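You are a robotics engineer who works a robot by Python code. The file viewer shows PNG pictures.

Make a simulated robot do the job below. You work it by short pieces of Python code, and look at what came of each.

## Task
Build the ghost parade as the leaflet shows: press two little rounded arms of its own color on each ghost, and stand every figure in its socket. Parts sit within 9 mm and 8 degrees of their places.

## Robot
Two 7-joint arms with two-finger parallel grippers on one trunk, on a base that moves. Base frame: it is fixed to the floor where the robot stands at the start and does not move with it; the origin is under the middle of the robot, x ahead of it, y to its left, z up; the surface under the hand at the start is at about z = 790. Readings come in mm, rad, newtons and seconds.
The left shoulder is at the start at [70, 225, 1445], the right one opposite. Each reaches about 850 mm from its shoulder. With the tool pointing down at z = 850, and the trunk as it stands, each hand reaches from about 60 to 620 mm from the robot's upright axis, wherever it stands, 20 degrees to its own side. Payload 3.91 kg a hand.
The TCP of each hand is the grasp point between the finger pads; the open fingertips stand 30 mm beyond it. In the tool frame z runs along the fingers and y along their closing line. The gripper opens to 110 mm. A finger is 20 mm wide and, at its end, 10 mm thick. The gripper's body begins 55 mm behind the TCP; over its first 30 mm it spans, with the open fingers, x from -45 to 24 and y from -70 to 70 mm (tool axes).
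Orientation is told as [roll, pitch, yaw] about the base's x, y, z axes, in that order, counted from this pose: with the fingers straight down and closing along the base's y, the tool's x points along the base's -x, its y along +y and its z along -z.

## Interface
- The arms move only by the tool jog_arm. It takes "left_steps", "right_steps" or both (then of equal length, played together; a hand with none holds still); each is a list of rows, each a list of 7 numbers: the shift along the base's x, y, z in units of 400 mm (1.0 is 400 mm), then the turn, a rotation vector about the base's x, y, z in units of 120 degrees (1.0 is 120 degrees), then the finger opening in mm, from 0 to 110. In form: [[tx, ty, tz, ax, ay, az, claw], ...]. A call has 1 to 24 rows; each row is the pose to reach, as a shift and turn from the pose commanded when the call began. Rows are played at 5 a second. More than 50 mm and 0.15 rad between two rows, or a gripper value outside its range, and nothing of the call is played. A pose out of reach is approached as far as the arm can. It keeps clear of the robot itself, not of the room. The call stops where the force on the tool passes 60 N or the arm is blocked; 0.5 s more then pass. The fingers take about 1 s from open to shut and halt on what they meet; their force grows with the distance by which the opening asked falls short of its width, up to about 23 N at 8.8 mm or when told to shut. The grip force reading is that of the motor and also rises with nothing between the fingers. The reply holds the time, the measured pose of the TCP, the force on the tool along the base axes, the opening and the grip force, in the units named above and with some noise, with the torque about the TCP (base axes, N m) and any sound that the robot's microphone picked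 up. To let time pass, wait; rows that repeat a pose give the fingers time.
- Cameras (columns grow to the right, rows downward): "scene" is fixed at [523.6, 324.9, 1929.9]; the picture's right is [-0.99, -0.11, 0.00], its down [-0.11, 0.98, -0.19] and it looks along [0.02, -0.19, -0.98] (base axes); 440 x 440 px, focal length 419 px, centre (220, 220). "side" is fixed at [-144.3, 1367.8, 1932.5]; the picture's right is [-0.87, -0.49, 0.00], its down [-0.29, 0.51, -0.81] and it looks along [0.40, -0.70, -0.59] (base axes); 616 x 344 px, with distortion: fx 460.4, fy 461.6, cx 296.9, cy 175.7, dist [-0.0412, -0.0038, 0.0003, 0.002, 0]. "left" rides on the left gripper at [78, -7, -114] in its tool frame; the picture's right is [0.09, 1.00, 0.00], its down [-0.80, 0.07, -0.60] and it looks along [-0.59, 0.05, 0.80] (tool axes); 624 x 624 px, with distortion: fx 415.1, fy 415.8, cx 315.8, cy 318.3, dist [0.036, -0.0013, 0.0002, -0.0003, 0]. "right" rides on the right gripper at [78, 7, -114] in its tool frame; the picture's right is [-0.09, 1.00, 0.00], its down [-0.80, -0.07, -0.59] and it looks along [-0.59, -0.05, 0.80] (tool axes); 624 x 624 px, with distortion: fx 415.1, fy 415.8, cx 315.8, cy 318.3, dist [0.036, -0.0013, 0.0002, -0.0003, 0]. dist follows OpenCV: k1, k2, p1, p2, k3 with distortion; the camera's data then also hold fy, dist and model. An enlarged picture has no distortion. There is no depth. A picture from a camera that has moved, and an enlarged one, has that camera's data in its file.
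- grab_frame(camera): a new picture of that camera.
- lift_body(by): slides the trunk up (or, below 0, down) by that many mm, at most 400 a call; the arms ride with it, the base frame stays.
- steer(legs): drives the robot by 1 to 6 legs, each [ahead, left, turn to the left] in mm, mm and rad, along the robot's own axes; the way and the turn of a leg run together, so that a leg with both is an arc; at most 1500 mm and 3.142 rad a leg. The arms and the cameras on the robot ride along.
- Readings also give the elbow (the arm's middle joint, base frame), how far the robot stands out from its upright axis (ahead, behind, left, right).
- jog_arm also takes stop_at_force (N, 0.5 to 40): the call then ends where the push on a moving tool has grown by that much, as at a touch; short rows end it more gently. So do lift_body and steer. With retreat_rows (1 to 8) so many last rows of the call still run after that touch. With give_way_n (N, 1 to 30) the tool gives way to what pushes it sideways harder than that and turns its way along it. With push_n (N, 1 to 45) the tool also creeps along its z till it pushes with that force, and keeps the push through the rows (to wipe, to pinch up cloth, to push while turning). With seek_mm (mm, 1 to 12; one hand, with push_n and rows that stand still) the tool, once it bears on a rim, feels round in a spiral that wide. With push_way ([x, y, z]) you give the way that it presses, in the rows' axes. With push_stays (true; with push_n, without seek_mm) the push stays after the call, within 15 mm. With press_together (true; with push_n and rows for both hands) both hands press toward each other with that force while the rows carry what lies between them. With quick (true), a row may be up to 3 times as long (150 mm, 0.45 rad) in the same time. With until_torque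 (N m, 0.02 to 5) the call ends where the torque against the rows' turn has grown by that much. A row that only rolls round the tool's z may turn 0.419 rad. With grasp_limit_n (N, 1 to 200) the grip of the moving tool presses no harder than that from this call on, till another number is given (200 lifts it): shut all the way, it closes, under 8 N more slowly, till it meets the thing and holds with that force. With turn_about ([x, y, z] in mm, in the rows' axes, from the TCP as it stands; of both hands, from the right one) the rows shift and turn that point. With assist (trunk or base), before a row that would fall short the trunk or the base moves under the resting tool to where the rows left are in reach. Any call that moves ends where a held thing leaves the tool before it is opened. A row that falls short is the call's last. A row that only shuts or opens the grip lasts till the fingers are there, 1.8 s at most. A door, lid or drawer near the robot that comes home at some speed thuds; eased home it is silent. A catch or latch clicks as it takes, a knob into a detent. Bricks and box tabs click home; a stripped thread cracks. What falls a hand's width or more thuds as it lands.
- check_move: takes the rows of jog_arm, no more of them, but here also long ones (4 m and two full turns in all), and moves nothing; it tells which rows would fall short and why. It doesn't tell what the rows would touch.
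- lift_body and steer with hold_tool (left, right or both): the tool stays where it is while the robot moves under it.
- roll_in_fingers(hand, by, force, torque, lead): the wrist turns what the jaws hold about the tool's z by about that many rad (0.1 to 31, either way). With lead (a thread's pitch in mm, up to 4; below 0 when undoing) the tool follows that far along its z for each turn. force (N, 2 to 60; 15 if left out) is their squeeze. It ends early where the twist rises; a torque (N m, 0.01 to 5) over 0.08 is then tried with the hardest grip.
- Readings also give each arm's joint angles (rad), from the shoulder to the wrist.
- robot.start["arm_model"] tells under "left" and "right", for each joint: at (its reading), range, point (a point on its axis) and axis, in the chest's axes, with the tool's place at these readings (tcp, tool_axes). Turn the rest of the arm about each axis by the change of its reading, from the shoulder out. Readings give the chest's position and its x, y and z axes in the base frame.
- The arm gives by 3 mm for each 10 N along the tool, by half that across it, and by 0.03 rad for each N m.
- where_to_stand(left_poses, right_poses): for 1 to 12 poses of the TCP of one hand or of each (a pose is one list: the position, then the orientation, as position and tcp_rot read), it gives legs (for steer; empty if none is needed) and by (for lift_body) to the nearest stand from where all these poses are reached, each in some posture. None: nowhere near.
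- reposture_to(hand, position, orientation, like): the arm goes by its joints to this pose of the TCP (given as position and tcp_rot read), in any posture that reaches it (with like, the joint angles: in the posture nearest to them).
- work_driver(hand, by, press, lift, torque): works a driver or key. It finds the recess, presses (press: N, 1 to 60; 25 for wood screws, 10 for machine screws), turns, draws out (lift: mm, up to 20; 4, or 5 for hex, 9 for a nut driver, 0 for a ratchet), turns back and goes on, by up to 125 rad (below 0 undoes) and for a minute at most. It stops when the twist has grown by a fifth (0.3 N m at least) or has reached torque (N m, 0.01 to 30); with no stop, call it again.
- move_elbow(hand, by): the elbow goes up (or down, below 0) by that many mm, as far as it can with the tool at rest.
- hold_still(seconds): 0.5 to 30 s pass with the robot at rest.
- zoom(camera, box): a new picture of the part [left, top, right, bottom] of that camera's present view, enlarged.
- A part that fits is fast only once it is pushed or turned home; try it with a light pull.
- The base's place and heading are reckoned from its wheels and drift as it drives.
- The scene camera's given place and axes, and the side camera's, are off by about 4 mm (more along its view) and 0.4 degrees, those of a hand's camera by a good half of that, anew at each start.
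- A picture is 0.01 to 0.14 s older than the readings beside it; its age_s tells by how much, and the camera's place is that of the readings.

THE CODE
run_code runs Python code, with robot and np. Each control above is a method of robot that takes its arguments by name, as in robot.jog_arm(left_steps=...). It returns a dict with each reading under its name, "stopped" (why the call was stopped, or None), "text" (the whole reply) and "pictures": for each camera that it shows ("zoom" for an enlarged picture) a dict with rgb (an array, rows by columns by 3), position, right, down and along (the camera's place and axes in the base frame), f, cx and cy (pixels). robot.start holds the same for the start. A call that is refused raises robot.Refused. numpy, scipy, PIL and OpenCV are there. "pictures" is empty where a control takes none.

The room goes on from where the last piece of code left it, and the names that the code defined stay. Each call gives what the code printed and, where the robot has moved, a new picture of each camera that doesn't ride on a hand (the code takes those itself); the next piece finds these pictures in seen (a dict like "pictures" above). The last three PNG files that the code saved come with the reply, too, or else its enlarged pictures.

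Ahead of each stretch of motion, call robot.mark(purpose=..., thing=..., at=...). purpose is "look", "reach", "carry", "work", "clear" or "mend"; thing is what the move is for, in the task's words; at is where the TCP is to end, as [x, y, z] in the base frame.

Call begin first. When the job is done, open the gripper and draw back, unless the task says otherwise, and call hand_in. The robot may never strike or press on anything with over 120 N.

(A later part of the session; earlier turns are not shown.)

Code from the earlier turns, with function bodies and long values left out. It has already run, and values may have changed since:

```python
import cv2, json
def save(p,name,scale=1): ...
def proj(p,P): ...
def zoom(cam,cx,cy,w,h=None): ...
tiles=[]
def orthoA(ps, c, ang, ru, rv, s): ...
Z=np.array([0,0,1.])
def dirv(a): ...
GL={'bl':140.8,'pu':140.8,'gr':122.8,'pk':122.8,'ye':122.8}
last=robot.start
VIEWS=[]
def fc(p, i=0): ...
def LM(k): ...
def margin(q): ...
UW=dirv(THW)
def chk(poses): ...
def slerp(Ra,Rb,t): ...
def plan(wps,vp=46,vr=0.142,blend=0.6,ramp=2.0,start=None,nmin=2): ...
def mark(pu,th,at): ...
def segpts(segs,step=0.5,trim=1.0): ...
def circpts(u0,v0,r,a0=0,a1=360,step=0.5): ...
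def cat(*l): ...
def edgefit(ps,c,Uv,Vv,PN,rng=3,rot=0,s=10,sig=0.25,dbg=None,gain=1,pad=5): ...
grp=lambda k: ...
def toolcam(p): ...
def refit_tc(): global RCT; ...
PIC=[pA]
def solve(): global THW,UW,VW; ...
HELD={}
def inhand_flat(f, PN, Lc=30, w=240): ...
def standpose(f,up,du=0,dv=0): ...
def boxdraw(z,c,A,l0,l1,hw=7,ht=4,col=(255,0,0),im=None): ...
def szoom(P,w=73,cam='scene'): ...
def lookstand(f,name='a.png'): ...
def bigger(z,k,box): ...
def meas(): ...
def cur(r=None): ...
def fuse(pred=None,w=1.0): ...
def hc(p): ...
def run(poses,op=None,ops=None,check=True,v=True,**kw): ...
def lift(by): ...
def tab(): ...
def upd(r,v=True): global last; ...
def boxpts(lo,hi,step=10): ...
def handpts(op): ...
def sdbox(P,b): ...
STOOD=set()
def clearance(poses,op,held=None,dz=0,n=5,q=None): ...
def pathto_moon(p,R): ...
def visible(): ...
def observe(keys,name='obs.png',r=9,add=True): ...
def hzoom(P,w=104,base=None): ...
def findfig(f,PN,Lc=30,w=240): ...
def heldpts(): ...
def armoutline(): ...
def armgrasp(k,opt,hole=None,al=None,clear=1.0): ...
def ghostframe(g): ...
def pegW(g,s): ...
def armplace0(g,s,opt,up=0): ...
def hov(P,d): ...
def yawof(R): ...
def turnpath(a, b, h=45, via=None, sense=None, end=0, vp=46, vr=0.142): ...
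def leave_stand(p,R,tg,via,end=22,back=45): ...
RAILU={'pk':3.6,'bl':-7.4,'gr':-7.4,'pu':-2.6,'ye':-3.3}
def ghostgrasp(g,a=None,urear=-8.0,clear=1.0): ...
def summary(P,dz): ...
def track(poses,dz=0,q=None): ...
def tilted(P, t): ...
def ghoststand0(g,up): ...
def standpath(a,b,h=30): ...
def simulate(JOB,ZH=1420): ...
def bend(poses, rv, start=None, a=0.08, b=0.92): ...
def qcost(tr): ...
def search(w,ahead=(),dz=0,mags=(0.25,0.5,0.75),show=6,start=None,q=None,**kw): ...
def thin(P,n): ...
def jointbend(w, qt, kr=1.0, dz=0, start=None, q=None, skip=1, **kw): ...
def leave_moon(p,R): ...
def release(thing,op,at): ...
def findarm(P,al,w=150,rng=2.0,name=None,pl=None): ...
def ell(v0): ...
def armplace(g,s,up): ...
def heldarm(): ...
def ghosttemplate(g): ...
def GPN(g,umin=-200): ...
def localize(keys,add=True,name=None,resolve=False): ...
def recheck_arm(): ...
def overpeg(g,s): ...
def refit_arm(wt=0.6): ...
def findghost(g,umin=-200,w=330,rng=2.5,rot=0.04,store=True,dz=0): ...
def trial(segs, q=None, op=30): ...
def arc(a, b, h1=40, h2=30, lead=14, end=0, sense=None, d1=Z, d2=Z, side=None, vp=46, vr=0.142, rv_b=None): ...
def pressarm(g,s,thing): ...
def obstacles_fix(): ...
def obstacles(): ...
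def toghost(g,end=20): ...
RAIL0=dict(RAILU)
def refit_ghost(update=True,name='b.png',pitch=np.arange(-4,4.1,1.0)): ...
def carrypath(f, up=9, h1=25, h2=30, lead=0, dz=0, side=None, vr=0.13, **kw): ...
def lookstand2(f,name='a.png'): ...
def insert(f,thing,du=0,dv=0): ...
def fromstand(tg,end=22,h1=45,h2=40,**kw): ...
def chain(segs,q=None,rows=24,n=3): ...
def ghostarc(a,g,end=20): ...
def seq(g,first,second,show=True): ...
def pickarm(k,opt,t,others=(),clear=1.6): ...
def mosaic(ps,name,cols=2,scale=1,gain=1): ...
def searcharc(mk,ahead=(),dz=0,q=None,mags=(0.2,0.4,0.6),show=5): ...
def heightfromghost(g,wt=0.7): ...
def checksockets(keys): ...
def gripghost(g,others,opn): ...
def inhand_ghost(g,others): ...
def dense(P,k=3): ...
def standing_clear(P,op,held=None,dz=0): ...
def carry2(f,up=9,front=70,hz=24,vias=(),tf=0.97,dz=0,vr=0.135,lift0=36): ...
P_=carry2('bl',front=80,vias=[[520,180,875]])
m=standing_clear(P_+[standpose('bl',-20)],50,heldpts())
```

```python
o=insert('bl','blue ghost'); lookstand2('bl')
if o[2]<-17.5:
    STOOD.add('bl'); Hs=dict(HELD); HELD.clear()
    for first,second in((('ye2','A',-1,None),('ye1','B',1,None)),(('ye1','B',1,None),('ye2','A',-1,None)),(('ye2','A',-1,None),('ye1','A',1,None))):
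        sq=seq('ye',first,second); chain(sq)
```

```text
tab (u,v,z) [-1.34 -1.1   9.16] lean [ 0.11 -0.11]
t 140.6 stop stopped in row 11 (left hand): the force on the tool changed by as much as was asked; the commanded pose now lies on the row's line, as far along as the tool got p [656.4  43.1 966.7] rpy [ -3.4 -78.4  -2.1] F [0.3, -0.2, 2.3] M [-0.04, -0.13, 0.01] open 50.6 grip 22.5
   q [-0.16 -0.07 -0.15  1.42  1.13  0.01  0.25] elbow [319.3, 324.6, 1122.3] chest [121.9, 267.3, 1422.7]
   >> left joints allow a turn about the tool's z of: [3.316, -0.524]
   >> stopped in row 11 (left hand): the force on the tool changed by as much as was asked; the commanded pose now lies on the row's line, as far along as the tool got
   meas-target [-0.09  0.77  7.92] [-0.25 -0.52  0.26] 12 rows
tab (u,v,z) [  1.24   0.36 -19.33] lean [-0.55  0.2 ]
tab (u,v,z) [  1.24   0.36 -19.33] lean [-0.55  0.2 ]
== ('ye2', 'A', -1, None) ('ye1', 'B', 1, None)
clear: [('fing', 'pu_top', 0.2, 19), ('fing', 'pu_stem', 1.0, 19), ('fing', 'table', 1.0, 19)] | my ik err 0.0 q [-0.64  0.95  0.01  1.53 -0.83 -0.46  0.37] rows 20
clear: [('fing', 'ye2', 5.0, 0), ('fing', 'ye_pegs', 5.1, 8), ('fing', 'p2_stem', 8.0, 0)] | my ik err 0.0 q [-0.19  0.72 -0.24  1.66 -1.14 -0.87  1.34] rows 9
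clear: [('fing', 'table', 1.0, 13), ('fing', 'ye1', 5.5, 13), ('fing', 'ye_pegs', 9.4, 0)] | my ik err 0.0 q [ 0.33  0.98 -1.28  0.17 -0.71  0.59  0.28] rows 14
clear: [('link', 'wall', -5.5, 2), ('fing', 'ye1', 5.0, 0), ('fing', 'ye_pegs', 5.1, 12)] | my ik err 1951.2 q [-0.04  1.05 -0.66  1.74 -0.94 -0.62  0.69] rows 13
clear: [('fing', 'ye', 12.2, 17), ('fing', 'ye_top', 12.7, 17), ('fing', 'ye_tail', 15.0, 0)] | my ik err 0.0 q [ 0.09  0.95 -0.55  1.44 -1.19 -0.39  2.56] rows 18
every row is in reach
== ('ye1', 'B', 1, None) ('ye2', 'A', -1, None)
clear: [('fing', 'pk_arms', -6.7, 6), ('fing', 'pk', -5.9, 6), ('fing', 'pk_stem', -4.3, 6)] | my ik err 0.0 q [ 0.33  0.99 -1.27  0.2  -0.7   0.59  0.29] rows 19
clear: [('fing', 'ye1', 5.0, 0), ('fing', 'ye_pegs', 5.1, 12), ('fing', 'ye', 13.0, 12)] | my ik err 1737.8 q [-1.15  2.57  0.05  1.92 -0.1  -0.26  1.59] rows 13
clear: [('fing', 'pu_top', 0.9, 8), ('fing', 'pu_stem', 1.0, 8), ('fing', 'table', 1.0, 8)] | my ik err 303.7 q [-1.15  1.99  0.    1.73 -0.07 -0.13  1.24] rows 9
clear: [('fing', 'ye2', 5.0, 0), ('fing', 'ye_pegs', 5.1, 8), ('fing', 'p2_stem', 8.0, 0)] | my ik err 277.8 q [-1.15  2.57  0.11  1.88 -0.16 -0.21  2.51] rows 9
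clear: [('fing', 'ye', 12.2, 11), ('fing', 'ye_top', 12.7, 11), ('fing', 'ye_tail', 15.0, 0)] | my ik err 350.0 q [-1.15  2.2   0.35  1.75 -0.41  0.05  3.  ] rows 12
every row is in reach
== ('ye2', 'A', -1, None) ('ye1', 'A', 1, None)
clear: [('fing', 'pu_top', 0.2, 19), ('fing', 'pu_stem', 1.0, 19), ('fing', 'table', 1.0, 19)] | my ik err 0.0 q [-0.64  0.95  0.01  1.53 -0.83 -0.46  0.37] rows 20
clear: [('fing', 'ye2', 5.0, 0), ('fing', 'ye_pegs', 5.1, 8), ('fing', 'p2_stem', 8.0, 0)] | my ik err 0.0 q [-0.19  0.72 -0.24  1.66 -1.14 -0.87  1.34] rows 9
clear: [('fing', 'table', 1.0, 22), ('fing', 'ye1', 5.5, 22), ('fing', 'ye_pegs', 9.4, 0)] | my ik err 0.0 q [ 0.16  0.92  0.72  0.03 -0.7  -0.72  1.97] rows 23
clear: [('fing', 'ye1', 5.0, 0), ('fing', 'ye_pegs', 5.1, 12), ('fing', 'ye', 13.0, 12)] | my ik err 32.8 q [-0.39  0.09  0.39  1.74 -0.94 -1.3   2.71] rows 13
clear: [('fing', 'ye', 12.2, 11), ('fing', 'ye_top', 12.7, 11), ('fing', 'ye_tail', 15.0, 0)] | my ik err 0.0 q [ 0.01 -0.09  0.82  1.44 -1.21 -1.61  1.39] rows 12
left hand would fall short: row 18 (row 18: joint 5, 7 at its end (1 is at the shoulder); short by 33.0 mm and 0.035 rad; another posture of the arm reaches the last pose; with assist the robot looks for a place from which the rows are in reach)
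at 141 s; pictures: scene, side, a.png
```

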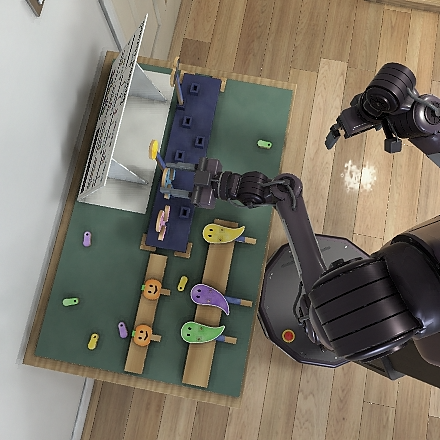

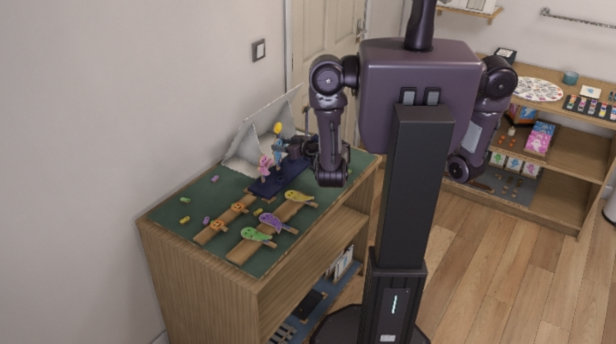

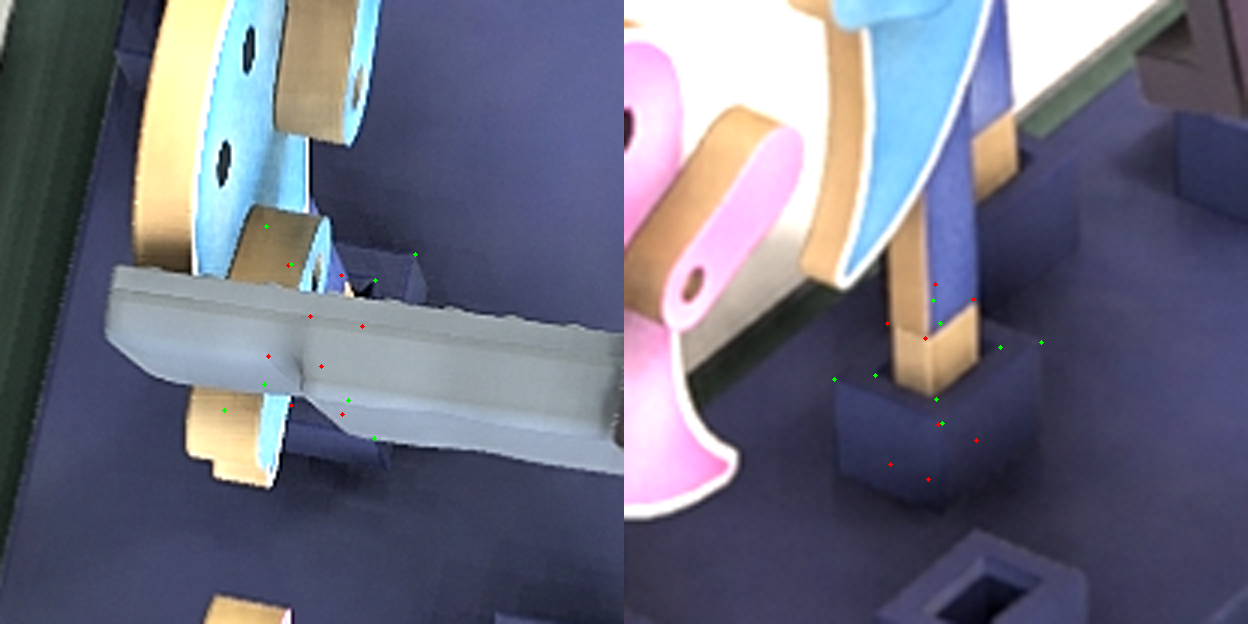

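```python
def footprint(P,op,zc,ps,r=45,s=8):
    p,R=P; c=p+30*R[:,2]; c[2]=zc; im=np.ascontiguousarray(orthoA(ps,c,0,r,r,s))
    for sg in(-1,1):
        for th,hw,col in((10,10,(255,0,0)),(16,11,(255,255,0))):
            q=[p+R@[x,sg*y,30] for x,y in((-hw,op/2),(hw,op/2),(hw,op/2+th),(-hw,op/2+th))]
            cv2.polylines(im,[np.array([[(r-(v[1]-c[1]))*s,(r-(v[0]-c[0]))*s] for v in q]).astype(np.int32)],True,col,1)
    return im
SCN=[fc(p) for p in tiles]
ims=[]
for go in(2,6):
    GO=go; ims.append(footprint(armgrasp('ye2','A'),23,821.7,SCN))
GO=2; mosaic(ims,'a.png')
# finger's step, from the hand camera
z=hc(zoom('left',312,290,220)); pt,Rt=cur(); op=last['left_opening']; im=np.ascontiguousarray(z['rgb']).copy()
for sg in(-1,1):
    for y in(0,10,15):
        for zz in(30,20,10,5,0):
            u,v=proj(z,pt+Rt@[10,sg*(op/2+y),zz]); cv2.circle(im,(int(u),int(v)),2,(255,0,0) if zz in(30,10) else (0,255,255),-1)
save({'rgb':np.clip(im*1.5,0,255)},'b.png',1.6)
```

```text
at 141 s; pictures: a.png, b.png
```

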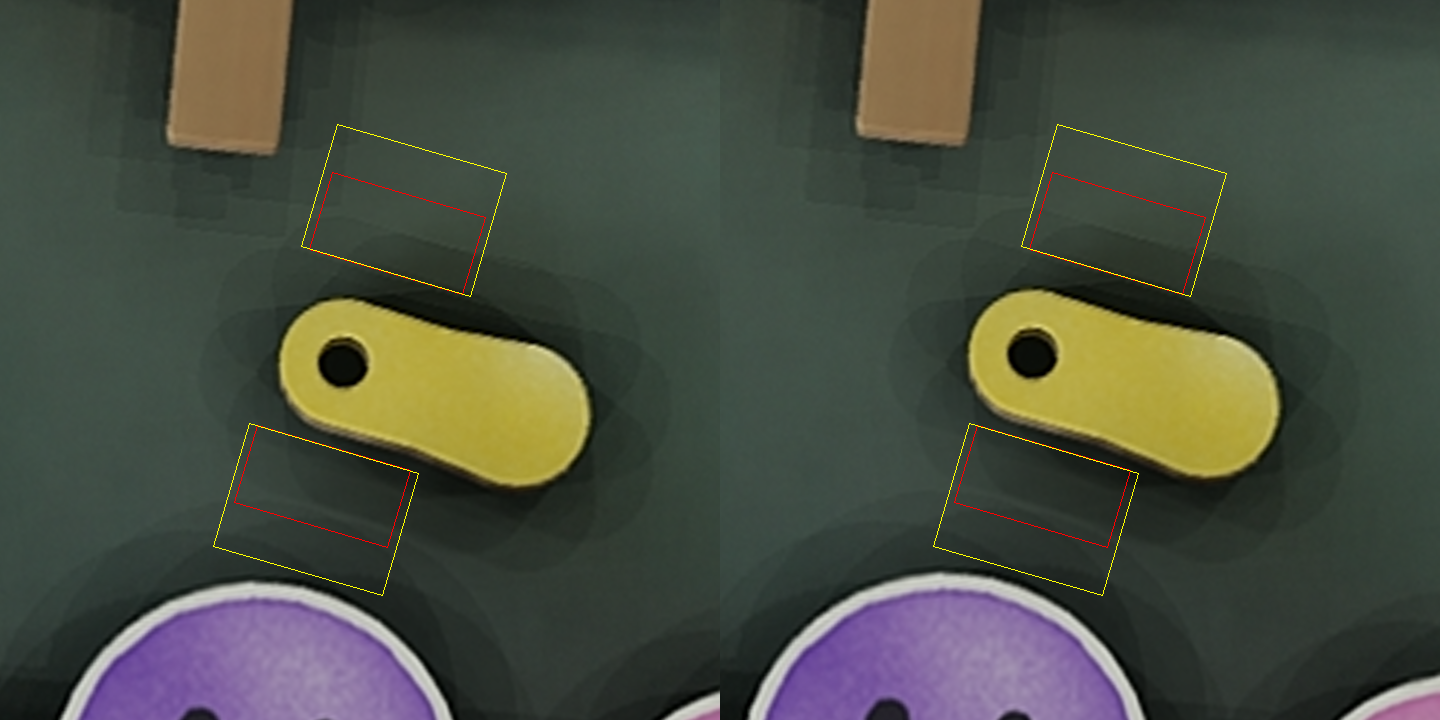

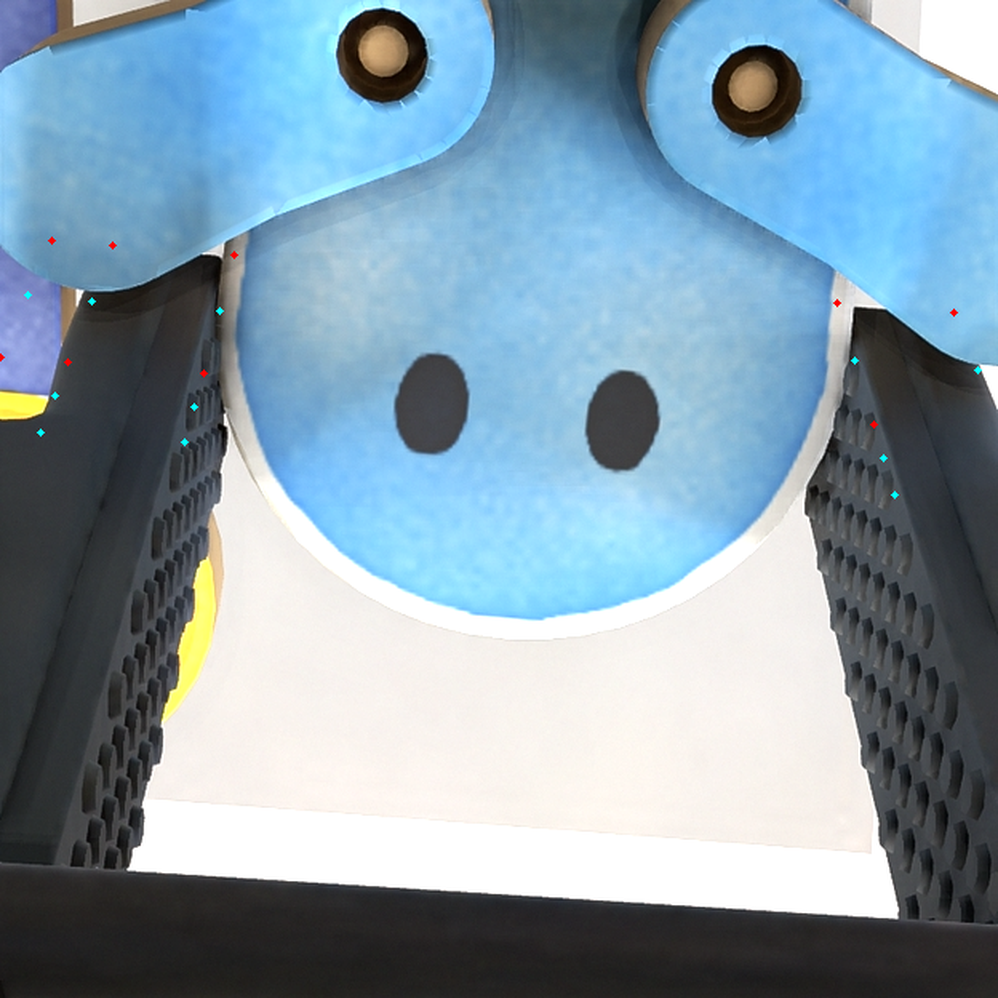

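```python
a=armgrasp('ye2','A'); b=armplace0('ye',-1,'A')
P_=fromstand(a,h1=70,h2=50,side=[-20,0,0]); standing_clear(P_[:4],68); m=standing_clear(P_[2:],40); chain([(P_+[a],0,26),(arc(a,b,h1=25,h2=25,end=12)+[b],0,16)],n=5)
if m>15:
    p,R=cur(); release('blue ghost',68,p-28*R[:,2])
    mark('reach','yellow arm',a[0]); P_=fromstand(a,h1=70,h2=50,side=[-20,0,0])
    r=run(P_,ops=[68]*3+[26]*(len(P_)-3)); fuse()
    save(PIC[0],'a.png',1.3); print(visible())
    z=szoom(LM('s_bl')+70*Z,130,'side'); save(z,'b.png',2)
```

```text
standing: [('bl_arms', (10.3, 0.0)), ('bl', (15.3, 0.0)), ('pk_arms', (27.0, 0.0)), ('bl_stem', (29.6, 0.0)), ('pk', (31.8, 0.0))]
standing: [('bl_arms', (34.4, 0.0)), ('bl', (39.9, 0.0)), ('pk_arms', (43.7, 0.0)), ('bl_stem', (44.1, 0.0)), ('pk', (50.7, 0.3))]
clear: [('fing', 'pu_top', 0.9, 19), ('fing', 'pu_stem', 1.0, 19), ('fing', 'table', 1.0, 19), ('fing', 'ye2', 4.5, 19), ('fing', 'p2_stem', 6.2, 19)] | my ik err 0.0 q [-0.64  0.93  0.03  1.53 -0.84 -0.48  0.36] rows 20
clear: [('fing', 'ye_pegs', 0.9, 8), ('fing', 'ye', 1.0, 8), ('fing', 'ye_tail', 1.0, 8), ('fing', 'ye_stem', 1.0, 8), ('fing', 'ye2', 5.0, 0)] | my ik err 0.0 q [-0.23  0.61 -0.14  1.62 -1.1  -0.95  1.19] rows 9
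every row is in reach
released 67.5 [0.3, -0.7, -0.4] 141.6
t 145.9 stop None p [631.5 290.7 856.8] rpy [   0.    -0.3 -106.7] F [-1.4, -0.5, -0.2] M [-0.02, -0.02, 0.02] open 26.3 grip 0.0
   q [-0.74  0.98  0.11  1.64 -0.87 -0.46  0.44] elbow [531.3, 507.7, 1286.1] chest [123.7, 269.2, 1421.4]
   >> left joints allow a turn about the tool's z of: [3.84, -4.363]
   meas-target [1.03 0.37 1.37] [-0.29  0.08 -0.24] 19 rows
[('ye2', [316.0, 244.0]), ('epuL', [184.0, 237.0]), ('epuR', [196.0, 272.0]), ('epkL', [213.0, 364.0]), ('p2L', [526.0, 169.0]), ('p2R', [517.0, 212.0])]
at 146 s; pictures: scene, side, a.png, b.png
```

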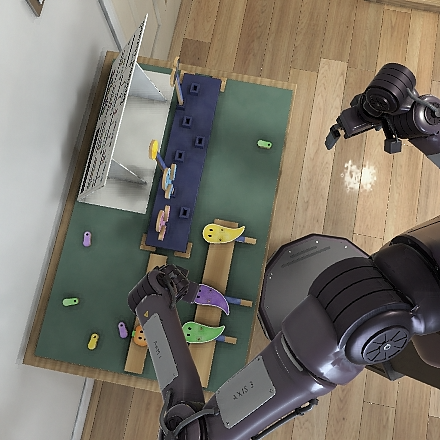

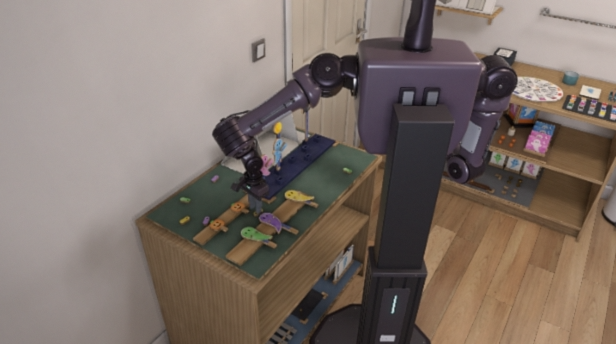

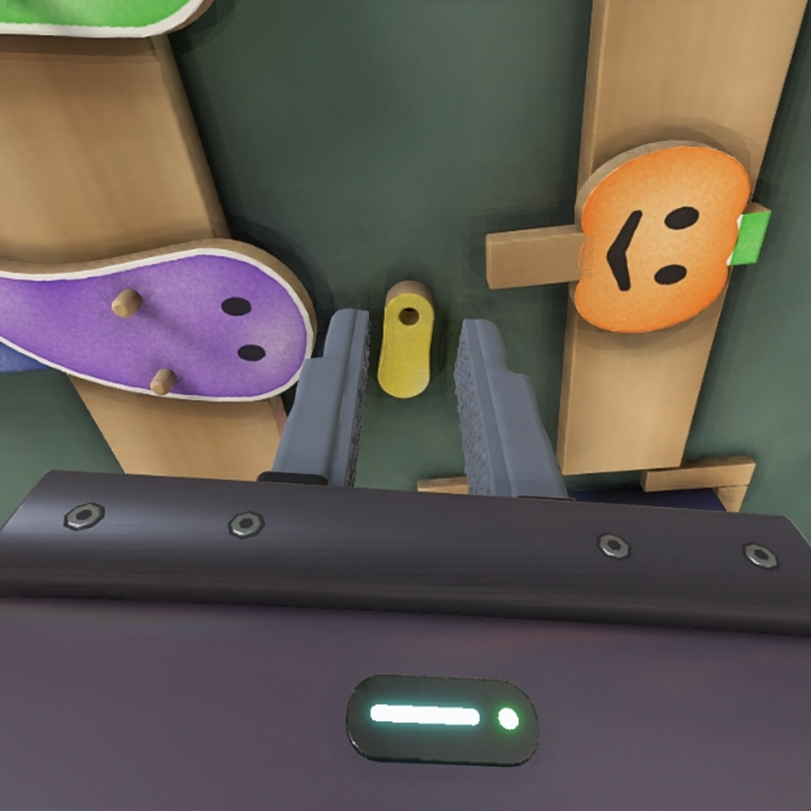

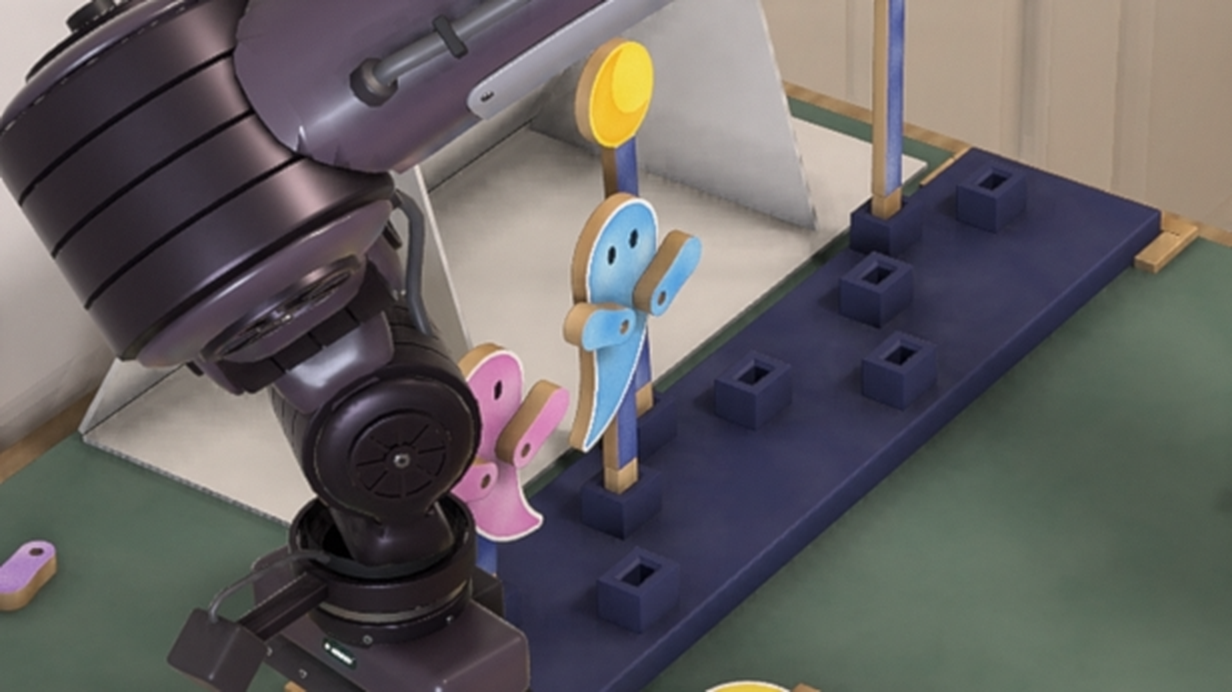

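```python
def handpts(op):
    F_=[]
    for s in(-1,1):
        for lo,hi in(([-10,op/2,5],[10,op/2+10,30]),([-11,op/2,-55],[11,op/2+17,5])):
            P=boxpts(lo,hi,5); P[:,1]*=s; F_.append(P)
    a=np.linspace(0,2*np.pi,20,endpoint=False)
    Wr=np.array([[48*np.cos(t),48*np.sin(t),z] for t in a for z in np.arange(-120,-235,-15)])
    return np.vstack(F_),np.vstack([boxpts([-24,-72,-125],[24,72,-55]),boxpts([-46,-30,-125],[-24,30,-55]),boxpts([62,-25,-140],[105,12,-98]),Wr])
localize(['ye2','epuL','epuR','p2L','p2R'],resolve=True)
pickarm('ye2','A',0,['epuL','p2L'])
tgt=armplace('ye',-1,0); P_=arc(cur(),tgt,lead=22,h1=30,h2=28,end=12.5); clearance(dense(P_,2),16,heldarm(),n=6); m=standing_clear(P_,16,heldarm())
if m>20:
    mark('carry','yellow arm',tgt[0]); r=run(P_); save(PIC[0],'a.png',1.3); print(visible())
```

```text
ye2 off [-0.67  0.89  0.  ] area 28.3
epuL off [-0.77  0.58  0.  ] area 43.5
epuR off [-0.79  0.57  0.  ] area 42.6
p2L off [-0.53  0.55  0.  ] area 42.2
p2R off [-0.54  0.56  0.  ] area 42.9
rms 0.43 mount [-1.17 -2.36 -1.6 ] [-0.23  0.1   0.04] +- [0.22 0.32 0.36] T [ -5.23 -13.37] -1.081 z [811.44 821.54 821.55 839.75] +- 0.4
view noise 0.47 0.082 last [ 0.3  -0.4  -0.17]
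localize [ 0.47 -0.57 -0.17] [-0.02 -0.01 -0.01] rms 0.51
arm off [ 0.07 -0.26] turn -0.1 score 0.467
from [ 1.56 -0.13 22.77]
t 147.9 stop None p [630.2 290.5 832.5] rpy [  -0.3    0.2 -106.2] F [-0.2, -0.2, -1.3] M [-0.02, -0.01, -0.01] open 15.8 grip 23.7
   q [-0.65  0.94  0.02  1.55 -0.84 -0.48  0.39] elbow [527.5, 504.8, 1269.5] chest [123.9, 269.1, 1421.4]
   >> left joints allow a turn about the tool's z of: [3.84, -4.363]
   meas-target [-1.11 -0.4  -0.77] [0.24 0.22 0.38] 6 rows
epuL off [-0.04  0.51  0.  ] area 44.0
p2L off [ 0.42 -0.23  0.  ] area 42.8
localize [-0.05 -0.37 -0.39] [-0.    0.07  0.14] rms 0.9
arm off [-0.31 -0.04] turn -0.37 score 0.345
hole top in tool [ 2.5   0.11 20.9 ] dir [-1.   -0.01 -0.  ]
clear: [('held', 'ye_pegs', 4.5, 14), ('fing', 'ye_pegs', 5.4, 14), ('fing', 'pu_top', 9.2, 0), ('fing', 'p2_stem', 9.3, 0), ('fing', 'pu_stem', 10.7, 0), ('held', 'ye', 12.5, 14)] | my ik err 0.0 q [-0.21  0.66 -0.17  1.66 -1.17 -0.92  1.32] rows 15
standing: [('pk_arms', (19.2, 3.0)), ('pk', (34.4, 3.3)), ('pk_stem', (46.4, 4.0)), ('bl_arms', (71.6, 7.0)), ('bl', (87.7, 7.0))]
at 148 s; pictures: scene, side, b.png
```

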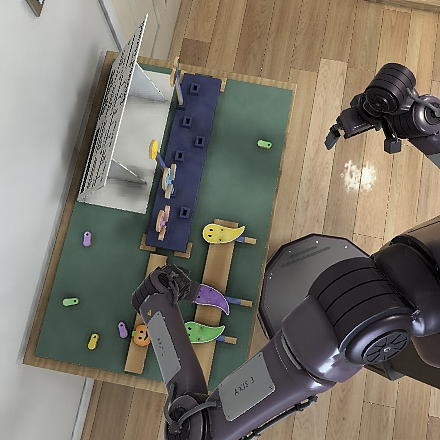

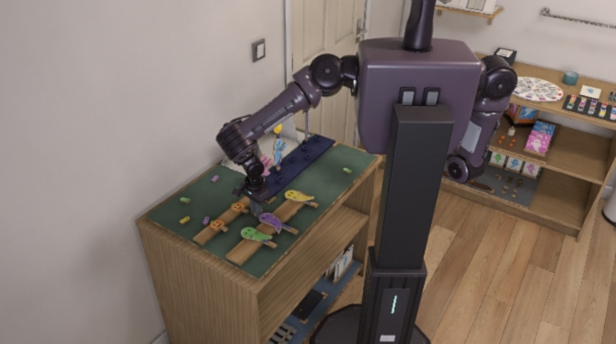

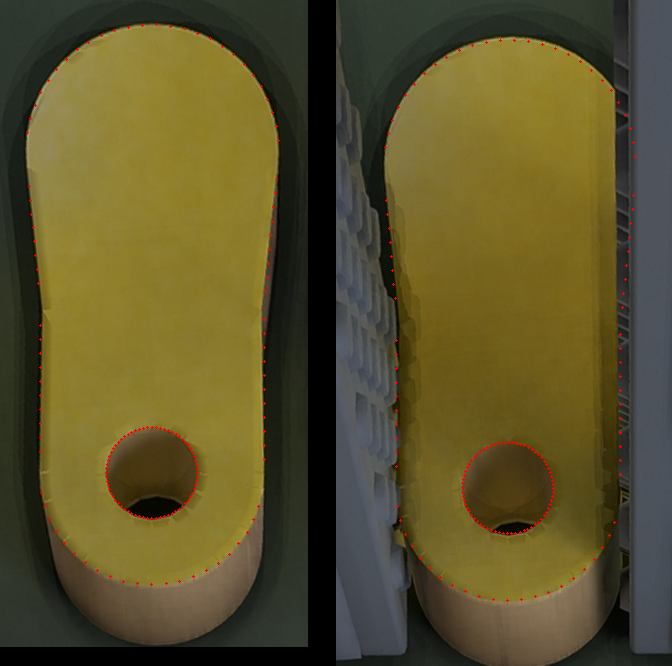

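```python
import inspect
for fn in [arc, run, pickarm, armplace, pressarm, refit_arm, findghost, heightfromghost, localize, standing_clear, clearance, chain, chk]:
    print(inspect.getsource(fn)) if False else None
tgt=armplace('ye',-1,0)
print(cur()); print(tgt)
P_=arc(cur(),tgt,lead=22,h1=30,h2=28,end=12.5,side=[-25,0,0])
print(len(P_))
try:
    print(standing_clear(P_,16,heldarm()))
except Exception as e:
    print('err',e)
print(chk(P_))
```

```text
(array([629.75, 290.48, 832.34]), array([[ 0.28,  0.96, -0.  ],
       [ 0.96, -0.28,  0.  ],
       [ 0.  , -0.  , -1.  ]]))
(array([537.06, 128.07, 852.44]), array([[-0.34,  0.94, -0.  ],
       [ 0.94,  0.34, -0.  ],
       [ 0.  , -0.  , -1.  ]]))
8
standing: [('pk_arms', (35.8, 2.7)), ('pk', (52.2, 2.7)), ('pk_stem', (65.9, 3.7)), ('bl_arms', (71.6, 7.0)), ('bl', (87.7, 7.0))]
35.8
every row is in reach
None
at 148 s; pictures: scene, side
```

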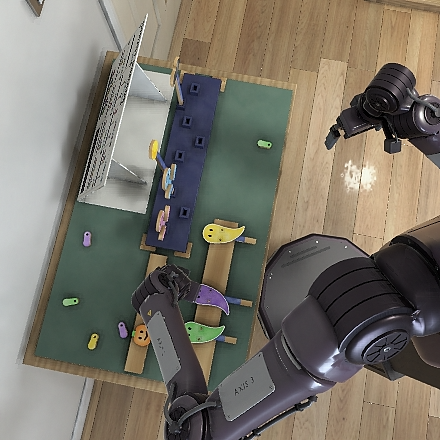

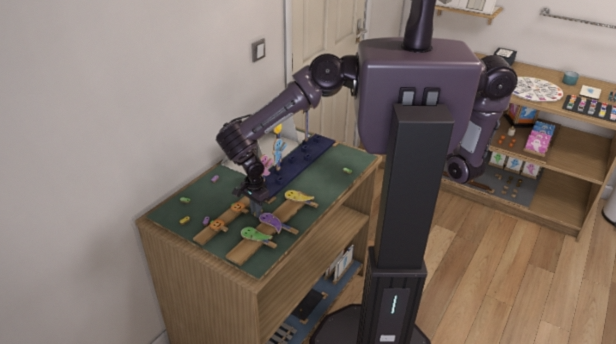

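```python
mark('carry','yellow arm',P_[-1][0])
r=run(P_)
print(cur())
fuse()
print(visible())
```

```text
t 150.0 stop None p [539.5 127.4 866.4] rpy [ -0.3   0.5 -70.4] F [0.5, -0.3, 0.2] M [0.0, -0.03, 0.0] open 15.8 grip 23.4
   q [-0.23  0.61 -0.11  1.66 -1.2  -0.96  1.27] elbow [491.5, 422.7, 1175.3] chest [123.8, 268.8, 1422.8]
   >> left joints allow a turn about the tool's z of: [4.712, -3.84]
   meas-target [ 1.43 -0.68  0.67] [ 0.32  0.26 -0.35] 8 rows
(array([538.06, 127.59, 865.4 ]), array([[-0.34,  0.94, -0.01],
       [ 0.94,  0.34,  0.  ],
       [ 0.01, -0.  , -1.  ]]))
[('eyeL', [404.0, 233.0]), ('eyeR', [381.0, 262.0])]
at 150 s; pictures: scene, side
```

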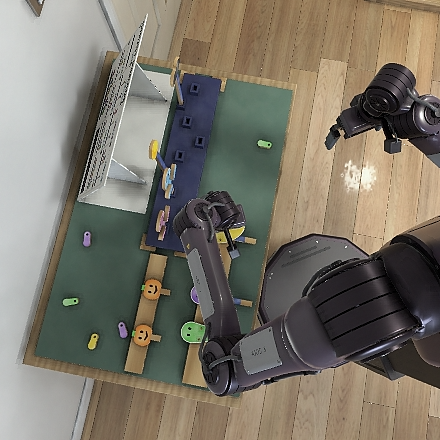

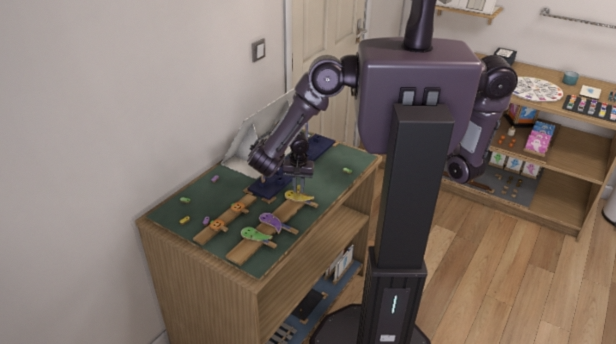

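```python
import inspect,types
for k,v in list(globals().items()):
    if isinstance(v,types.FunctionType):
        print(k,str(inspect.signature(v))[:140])
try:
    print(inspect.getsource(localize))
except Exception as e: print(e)
from PIL import Image
Image.fromarray(PIC[0]['rgb']).save('h.png')
```

```text
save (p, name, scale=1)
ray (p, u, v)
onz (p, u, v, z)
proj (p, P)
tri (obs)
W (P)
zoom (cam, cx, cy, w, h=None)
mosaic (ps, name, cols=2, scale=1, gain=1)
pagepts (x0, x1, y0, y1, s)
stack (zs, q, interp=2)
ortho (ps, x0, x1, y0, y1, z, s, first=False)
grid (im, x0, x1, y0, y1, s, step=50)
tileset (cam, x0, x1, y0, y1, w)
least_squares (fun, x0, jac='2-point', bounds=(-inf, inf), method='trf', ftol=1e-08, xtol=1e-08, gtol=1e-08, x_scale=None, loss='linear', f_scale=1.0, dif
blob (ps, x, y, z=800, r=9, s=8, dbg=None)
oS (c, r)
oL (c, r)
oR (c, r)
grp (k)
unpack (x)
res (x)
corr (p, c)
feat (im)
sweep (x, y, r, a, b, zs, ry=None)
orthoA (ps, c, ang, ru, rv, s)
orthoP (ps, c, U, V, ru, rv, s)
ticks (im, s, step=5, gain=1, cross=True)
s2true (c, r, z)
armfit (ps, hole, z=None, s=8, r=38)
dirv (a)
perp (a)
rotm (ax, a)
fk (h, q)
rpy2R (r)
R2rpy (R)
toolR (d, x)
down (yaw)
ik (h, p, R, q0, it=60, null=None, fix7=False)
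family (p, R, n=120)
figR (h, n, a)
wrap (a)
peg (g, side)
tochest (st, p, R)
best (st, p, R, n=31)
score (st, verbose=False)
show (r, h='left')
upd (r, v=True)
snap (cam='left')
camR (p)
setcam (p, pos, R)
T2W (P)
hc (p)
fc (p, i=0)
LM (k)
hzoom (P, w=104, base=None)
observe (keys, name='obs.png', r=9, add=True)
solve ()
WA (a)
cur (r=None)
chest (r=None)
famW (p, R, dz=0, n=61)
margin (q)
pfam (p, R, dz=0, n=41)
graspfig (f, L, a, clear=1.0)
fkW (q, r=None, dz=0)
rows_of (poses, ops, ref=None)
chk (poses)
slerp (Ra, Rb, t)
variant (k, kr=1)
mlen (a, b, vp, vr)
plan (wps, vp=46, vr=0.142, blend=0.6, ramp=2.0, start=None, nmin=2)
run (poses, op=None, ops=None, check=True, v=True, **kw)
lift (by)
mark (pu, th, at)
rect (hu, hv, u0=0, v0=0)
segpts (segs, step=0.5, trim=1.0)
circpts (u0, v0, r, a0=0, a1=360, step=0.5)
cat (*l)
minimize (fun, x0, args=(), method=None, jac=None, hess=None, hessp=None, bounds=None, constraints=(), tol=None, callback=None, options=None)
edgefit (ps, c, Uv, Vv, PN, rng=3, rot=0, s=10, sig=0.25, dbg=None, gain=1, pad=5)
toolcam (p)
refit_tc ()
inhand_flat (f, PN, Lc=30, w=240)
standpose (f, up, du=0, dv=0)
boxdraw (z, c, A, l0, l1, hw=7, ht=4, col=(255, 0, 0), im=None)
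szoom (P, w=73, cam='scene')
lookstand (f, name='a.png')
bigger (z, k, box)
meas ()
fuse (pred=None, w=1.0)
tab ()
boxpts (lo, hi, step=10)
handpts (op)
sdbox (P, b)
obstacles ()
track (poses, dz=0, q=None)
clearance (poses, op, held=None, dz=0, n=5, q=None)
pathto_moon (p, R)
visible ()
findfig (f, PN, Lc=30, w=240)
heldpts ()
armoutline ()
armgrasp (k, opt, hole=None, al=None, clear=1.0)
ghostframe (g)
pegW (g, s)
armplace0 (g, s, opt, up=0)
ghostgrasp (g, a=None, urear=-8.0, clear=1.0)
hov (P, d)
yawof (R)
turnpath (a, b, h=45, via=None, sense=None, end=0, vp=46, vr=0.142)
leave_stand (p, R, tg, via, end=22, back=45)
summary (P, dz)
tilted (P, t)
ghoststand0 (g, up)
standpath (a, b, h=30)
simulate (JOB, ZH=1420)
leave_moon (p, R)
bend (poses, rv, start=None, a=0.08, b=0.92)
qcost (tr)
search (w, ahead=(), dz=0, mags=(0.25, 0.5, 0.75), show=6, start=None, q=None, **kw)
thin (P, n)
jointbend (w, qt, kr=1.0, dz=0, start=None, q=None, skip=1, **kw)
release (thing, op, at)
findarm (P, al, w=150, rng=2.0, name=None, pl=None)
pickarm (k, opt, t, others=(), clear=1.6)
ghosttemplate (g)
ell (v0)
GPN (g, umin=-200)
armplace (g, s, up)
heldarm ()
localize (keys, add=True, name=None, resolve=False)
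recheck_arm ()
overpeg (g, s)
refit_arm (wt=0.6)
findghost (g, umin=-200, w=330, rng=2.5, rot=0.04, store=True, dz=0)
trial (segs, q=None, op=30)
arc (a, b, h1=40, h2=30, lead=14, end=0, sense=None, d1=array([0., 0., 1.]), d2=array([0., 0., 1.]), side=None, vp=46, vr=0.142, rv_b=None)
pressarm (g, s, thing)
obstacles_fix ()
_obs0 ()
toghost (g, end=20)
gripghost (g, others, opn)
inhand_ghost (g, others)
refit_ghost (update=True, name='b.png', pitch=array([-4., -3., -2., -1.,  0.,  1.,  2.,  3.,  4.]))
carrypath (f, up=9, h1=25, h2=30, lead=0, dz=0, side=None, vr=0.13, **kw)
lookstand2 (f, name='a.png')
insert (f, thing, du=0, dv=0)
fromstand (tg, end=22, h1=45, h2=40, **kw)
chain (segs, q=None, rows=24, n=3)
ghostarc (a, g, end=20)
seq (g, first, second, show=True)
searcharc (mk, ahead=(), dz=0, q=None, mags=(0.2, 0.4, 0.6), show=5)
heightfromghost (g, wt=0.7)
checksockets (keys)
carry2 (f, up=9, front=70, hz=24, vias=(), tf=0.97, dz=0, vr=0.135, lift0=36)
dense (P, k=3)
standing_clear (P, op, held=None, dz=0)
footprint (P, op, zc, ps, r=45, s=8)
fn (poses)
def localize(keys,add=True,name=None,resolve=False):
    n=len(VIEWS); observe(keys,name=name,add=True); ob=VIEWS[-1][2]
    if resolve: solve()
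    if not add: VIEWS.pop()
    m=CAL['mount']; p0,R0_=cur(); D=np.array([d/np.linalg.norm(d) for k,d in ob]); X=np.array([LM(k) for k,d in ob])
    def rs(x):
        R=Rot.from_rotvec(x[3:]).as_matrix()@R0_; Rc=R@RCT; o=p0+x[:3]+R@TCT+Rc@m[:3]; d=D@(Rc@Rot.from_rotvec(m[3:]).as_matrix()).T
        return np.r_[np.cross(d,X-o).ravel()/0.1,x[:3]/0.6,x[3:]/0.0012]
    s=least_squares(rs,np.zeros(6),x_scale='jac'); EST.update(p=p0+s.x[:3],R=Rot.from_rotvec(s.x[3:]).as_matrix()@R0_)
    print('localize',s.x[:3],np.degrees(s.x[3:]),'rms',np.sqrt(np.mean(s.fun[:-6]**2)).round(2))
at 150 s; pictures: h.png
```

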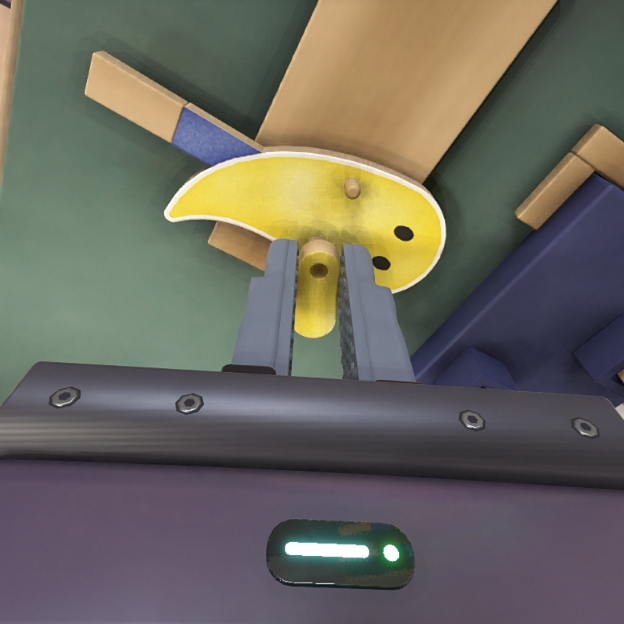

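```python
localize(['eyeL','eyeR'],add=True)
heightfromghost('ye'); d=findghost('ye'); zr=refit_arm(); overpeg('ye',-1)
mosaic([d,zr['rgb']],'a.png')
```

```text
eyeL off [ 0.07 -0.38  0.  ] area 43.5
eyeR off [-0.54 -1.22  0.  ] area 55.6
localize [ 0.74  0.29 -1.29] [0.   0.   0.03] rms 2.66
height from outline 1.79 [0.37 0.37 0.38 0.41 0.42]
ghost ye off [ 0.81 -0.09] turn -0.08 score 0.421
in hand: depth 1.05 shift [-0.04 -0.02 -0.09] score 0.291 e [ 2.91  0.06 20.27]
hole bottom from peg foot [ 1.06  0.2  13.79] angle err -0.33 tilt [ 0.26 -0.32]
at 150 s; pictures: a.png
```

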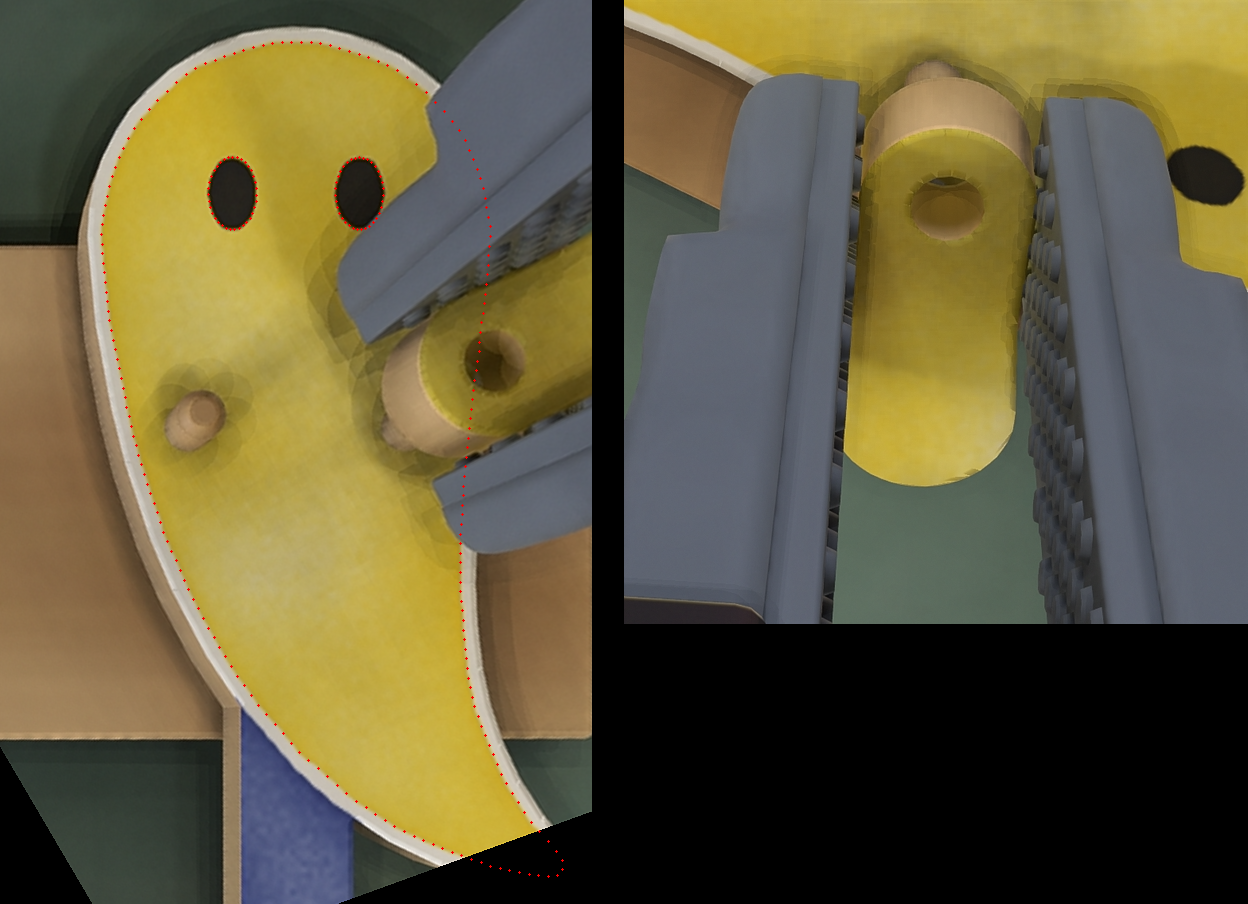

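```python
VIEWS.pop(); fuse()
findghost('ye'); heightfromghost('ye'); findghost('ye'); heightfromghost('ye'); d=findghost('ye'); zr=refit_arm(); overpeg('ye',-1)
print(cur()[0]-meas()[0])
```

```text
ghost ye off [-0.72 -0.3 ] turn -0.04 score 0.418
height from outline 0.34 [0.37 0.4  0.42 0.42 0.4 ]
ghost ye off [ 0.09 -0.09] turn -0.04 score 0.422
height from outline 0.13 [0.37 0.41 0.42 0.41 0.39]
ghost ye off [ 0.04 -0.04] turn -0.0 score 0.422
in hand: depth 0.39 shift [-0.01  0.   -0.05] score 0.291 e [ 3.06  0.04 20.03]
hole bottom from peg foot [ 0.86  0.45 14.39] angle err -0.33 tilt [ 0.26 -0.32]
[0.   0.   0.33]
at 150 s; pictures: 642_zoom.png, 643_zoom.png, 644_zoom.png
```

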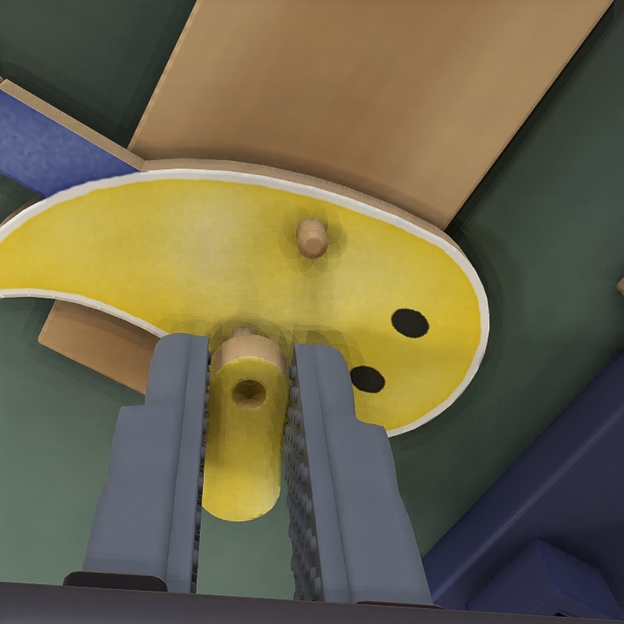

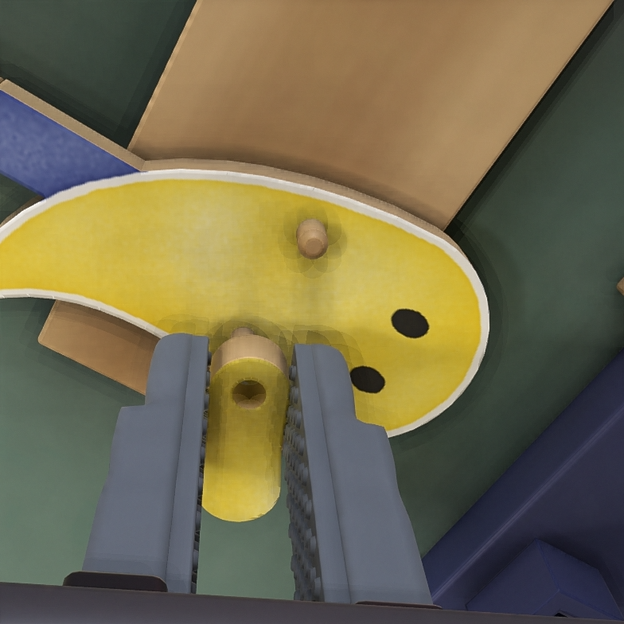

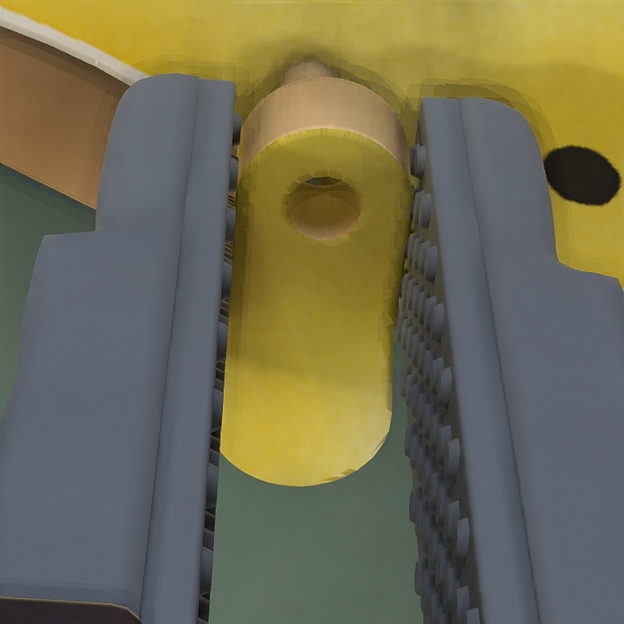

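```python
ok=pressarm('ye',-1,'yellow arm'); print(ok); print(last['text'][:600])
Image.fromarray(PIC[0]['rgb']).save('h.png')
```

```text
hole bottom from peg foot [ 0.86  0.45 14.39] angle err -0.33 tilt [ 0.26 -0.32]
t 152.6 stop stopped in row 10 (left hand): the force on the tool changed by as much as was asked; the commanded pose now lies on the row's line, as far along as the tool got p [536.6 128.  851.8] rpy [  0.   -0.1 -69.9] F [-0.1, -0.4, 1.3] M [0.01, -0.01, -0.01] open 15.8 grip 23.1
   q [-0.23  0.61 -0.15  1.63 -1.1  -0.95  1.22] elbow [485.1, 423.1, 1179.0] chest [123.9, 268.3, 1422.7]
   >> left joints allow a turn about the tool's z of: [4.887, -3.665]
   >> heard: snap
   >> stopped in row 10 (left hand): the force on the tool changed by as much as was asked; the commanded pose now lies on the row's line, as far along as the tool got
   meas-target [-1.05  0.28  6.12] [-0.02 -0.23  0.07] 12 rows
hole bottom from peg foot [-0.93  0.27  0.11] angle err 0.07 tilt [-0.23  0.02]
True
clock: 152.6
left_position: [536.6, 128.0, 851.8]
left_tcp_rot: [0.0, -0.001, -1.22]
left_contact_force: [-0.1, -0.4, 1.3]
left_moment: [0.01, -0.01, -0.01]
left_opening: 15.8
left_grip_force: 23.1
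left_joint angles: [-0.234, 0.613, -0.147, 1.632, -1.098, -0.951, 1.215]
left_elbow: [485.1, 423.1, 1179.0]
right_position: [259.3, -79.5, 1058.0]
right_tcp_rot: [-0.001, 0.002, -1.096]
right_contact_force: [0.2, -0.4, -0.6]
right_moment: [0.0, -0.02, 0.03]
right_opening: 110.0
right_grip_force: 0.2
right_joint angles: [-0.003, 0.009, -0.56, 1.991, 0.014, -1.983, 0.55]
right_elbow: [-31.6, 95.7, 112
at 153 s; pictures: scene, side, h.png
```

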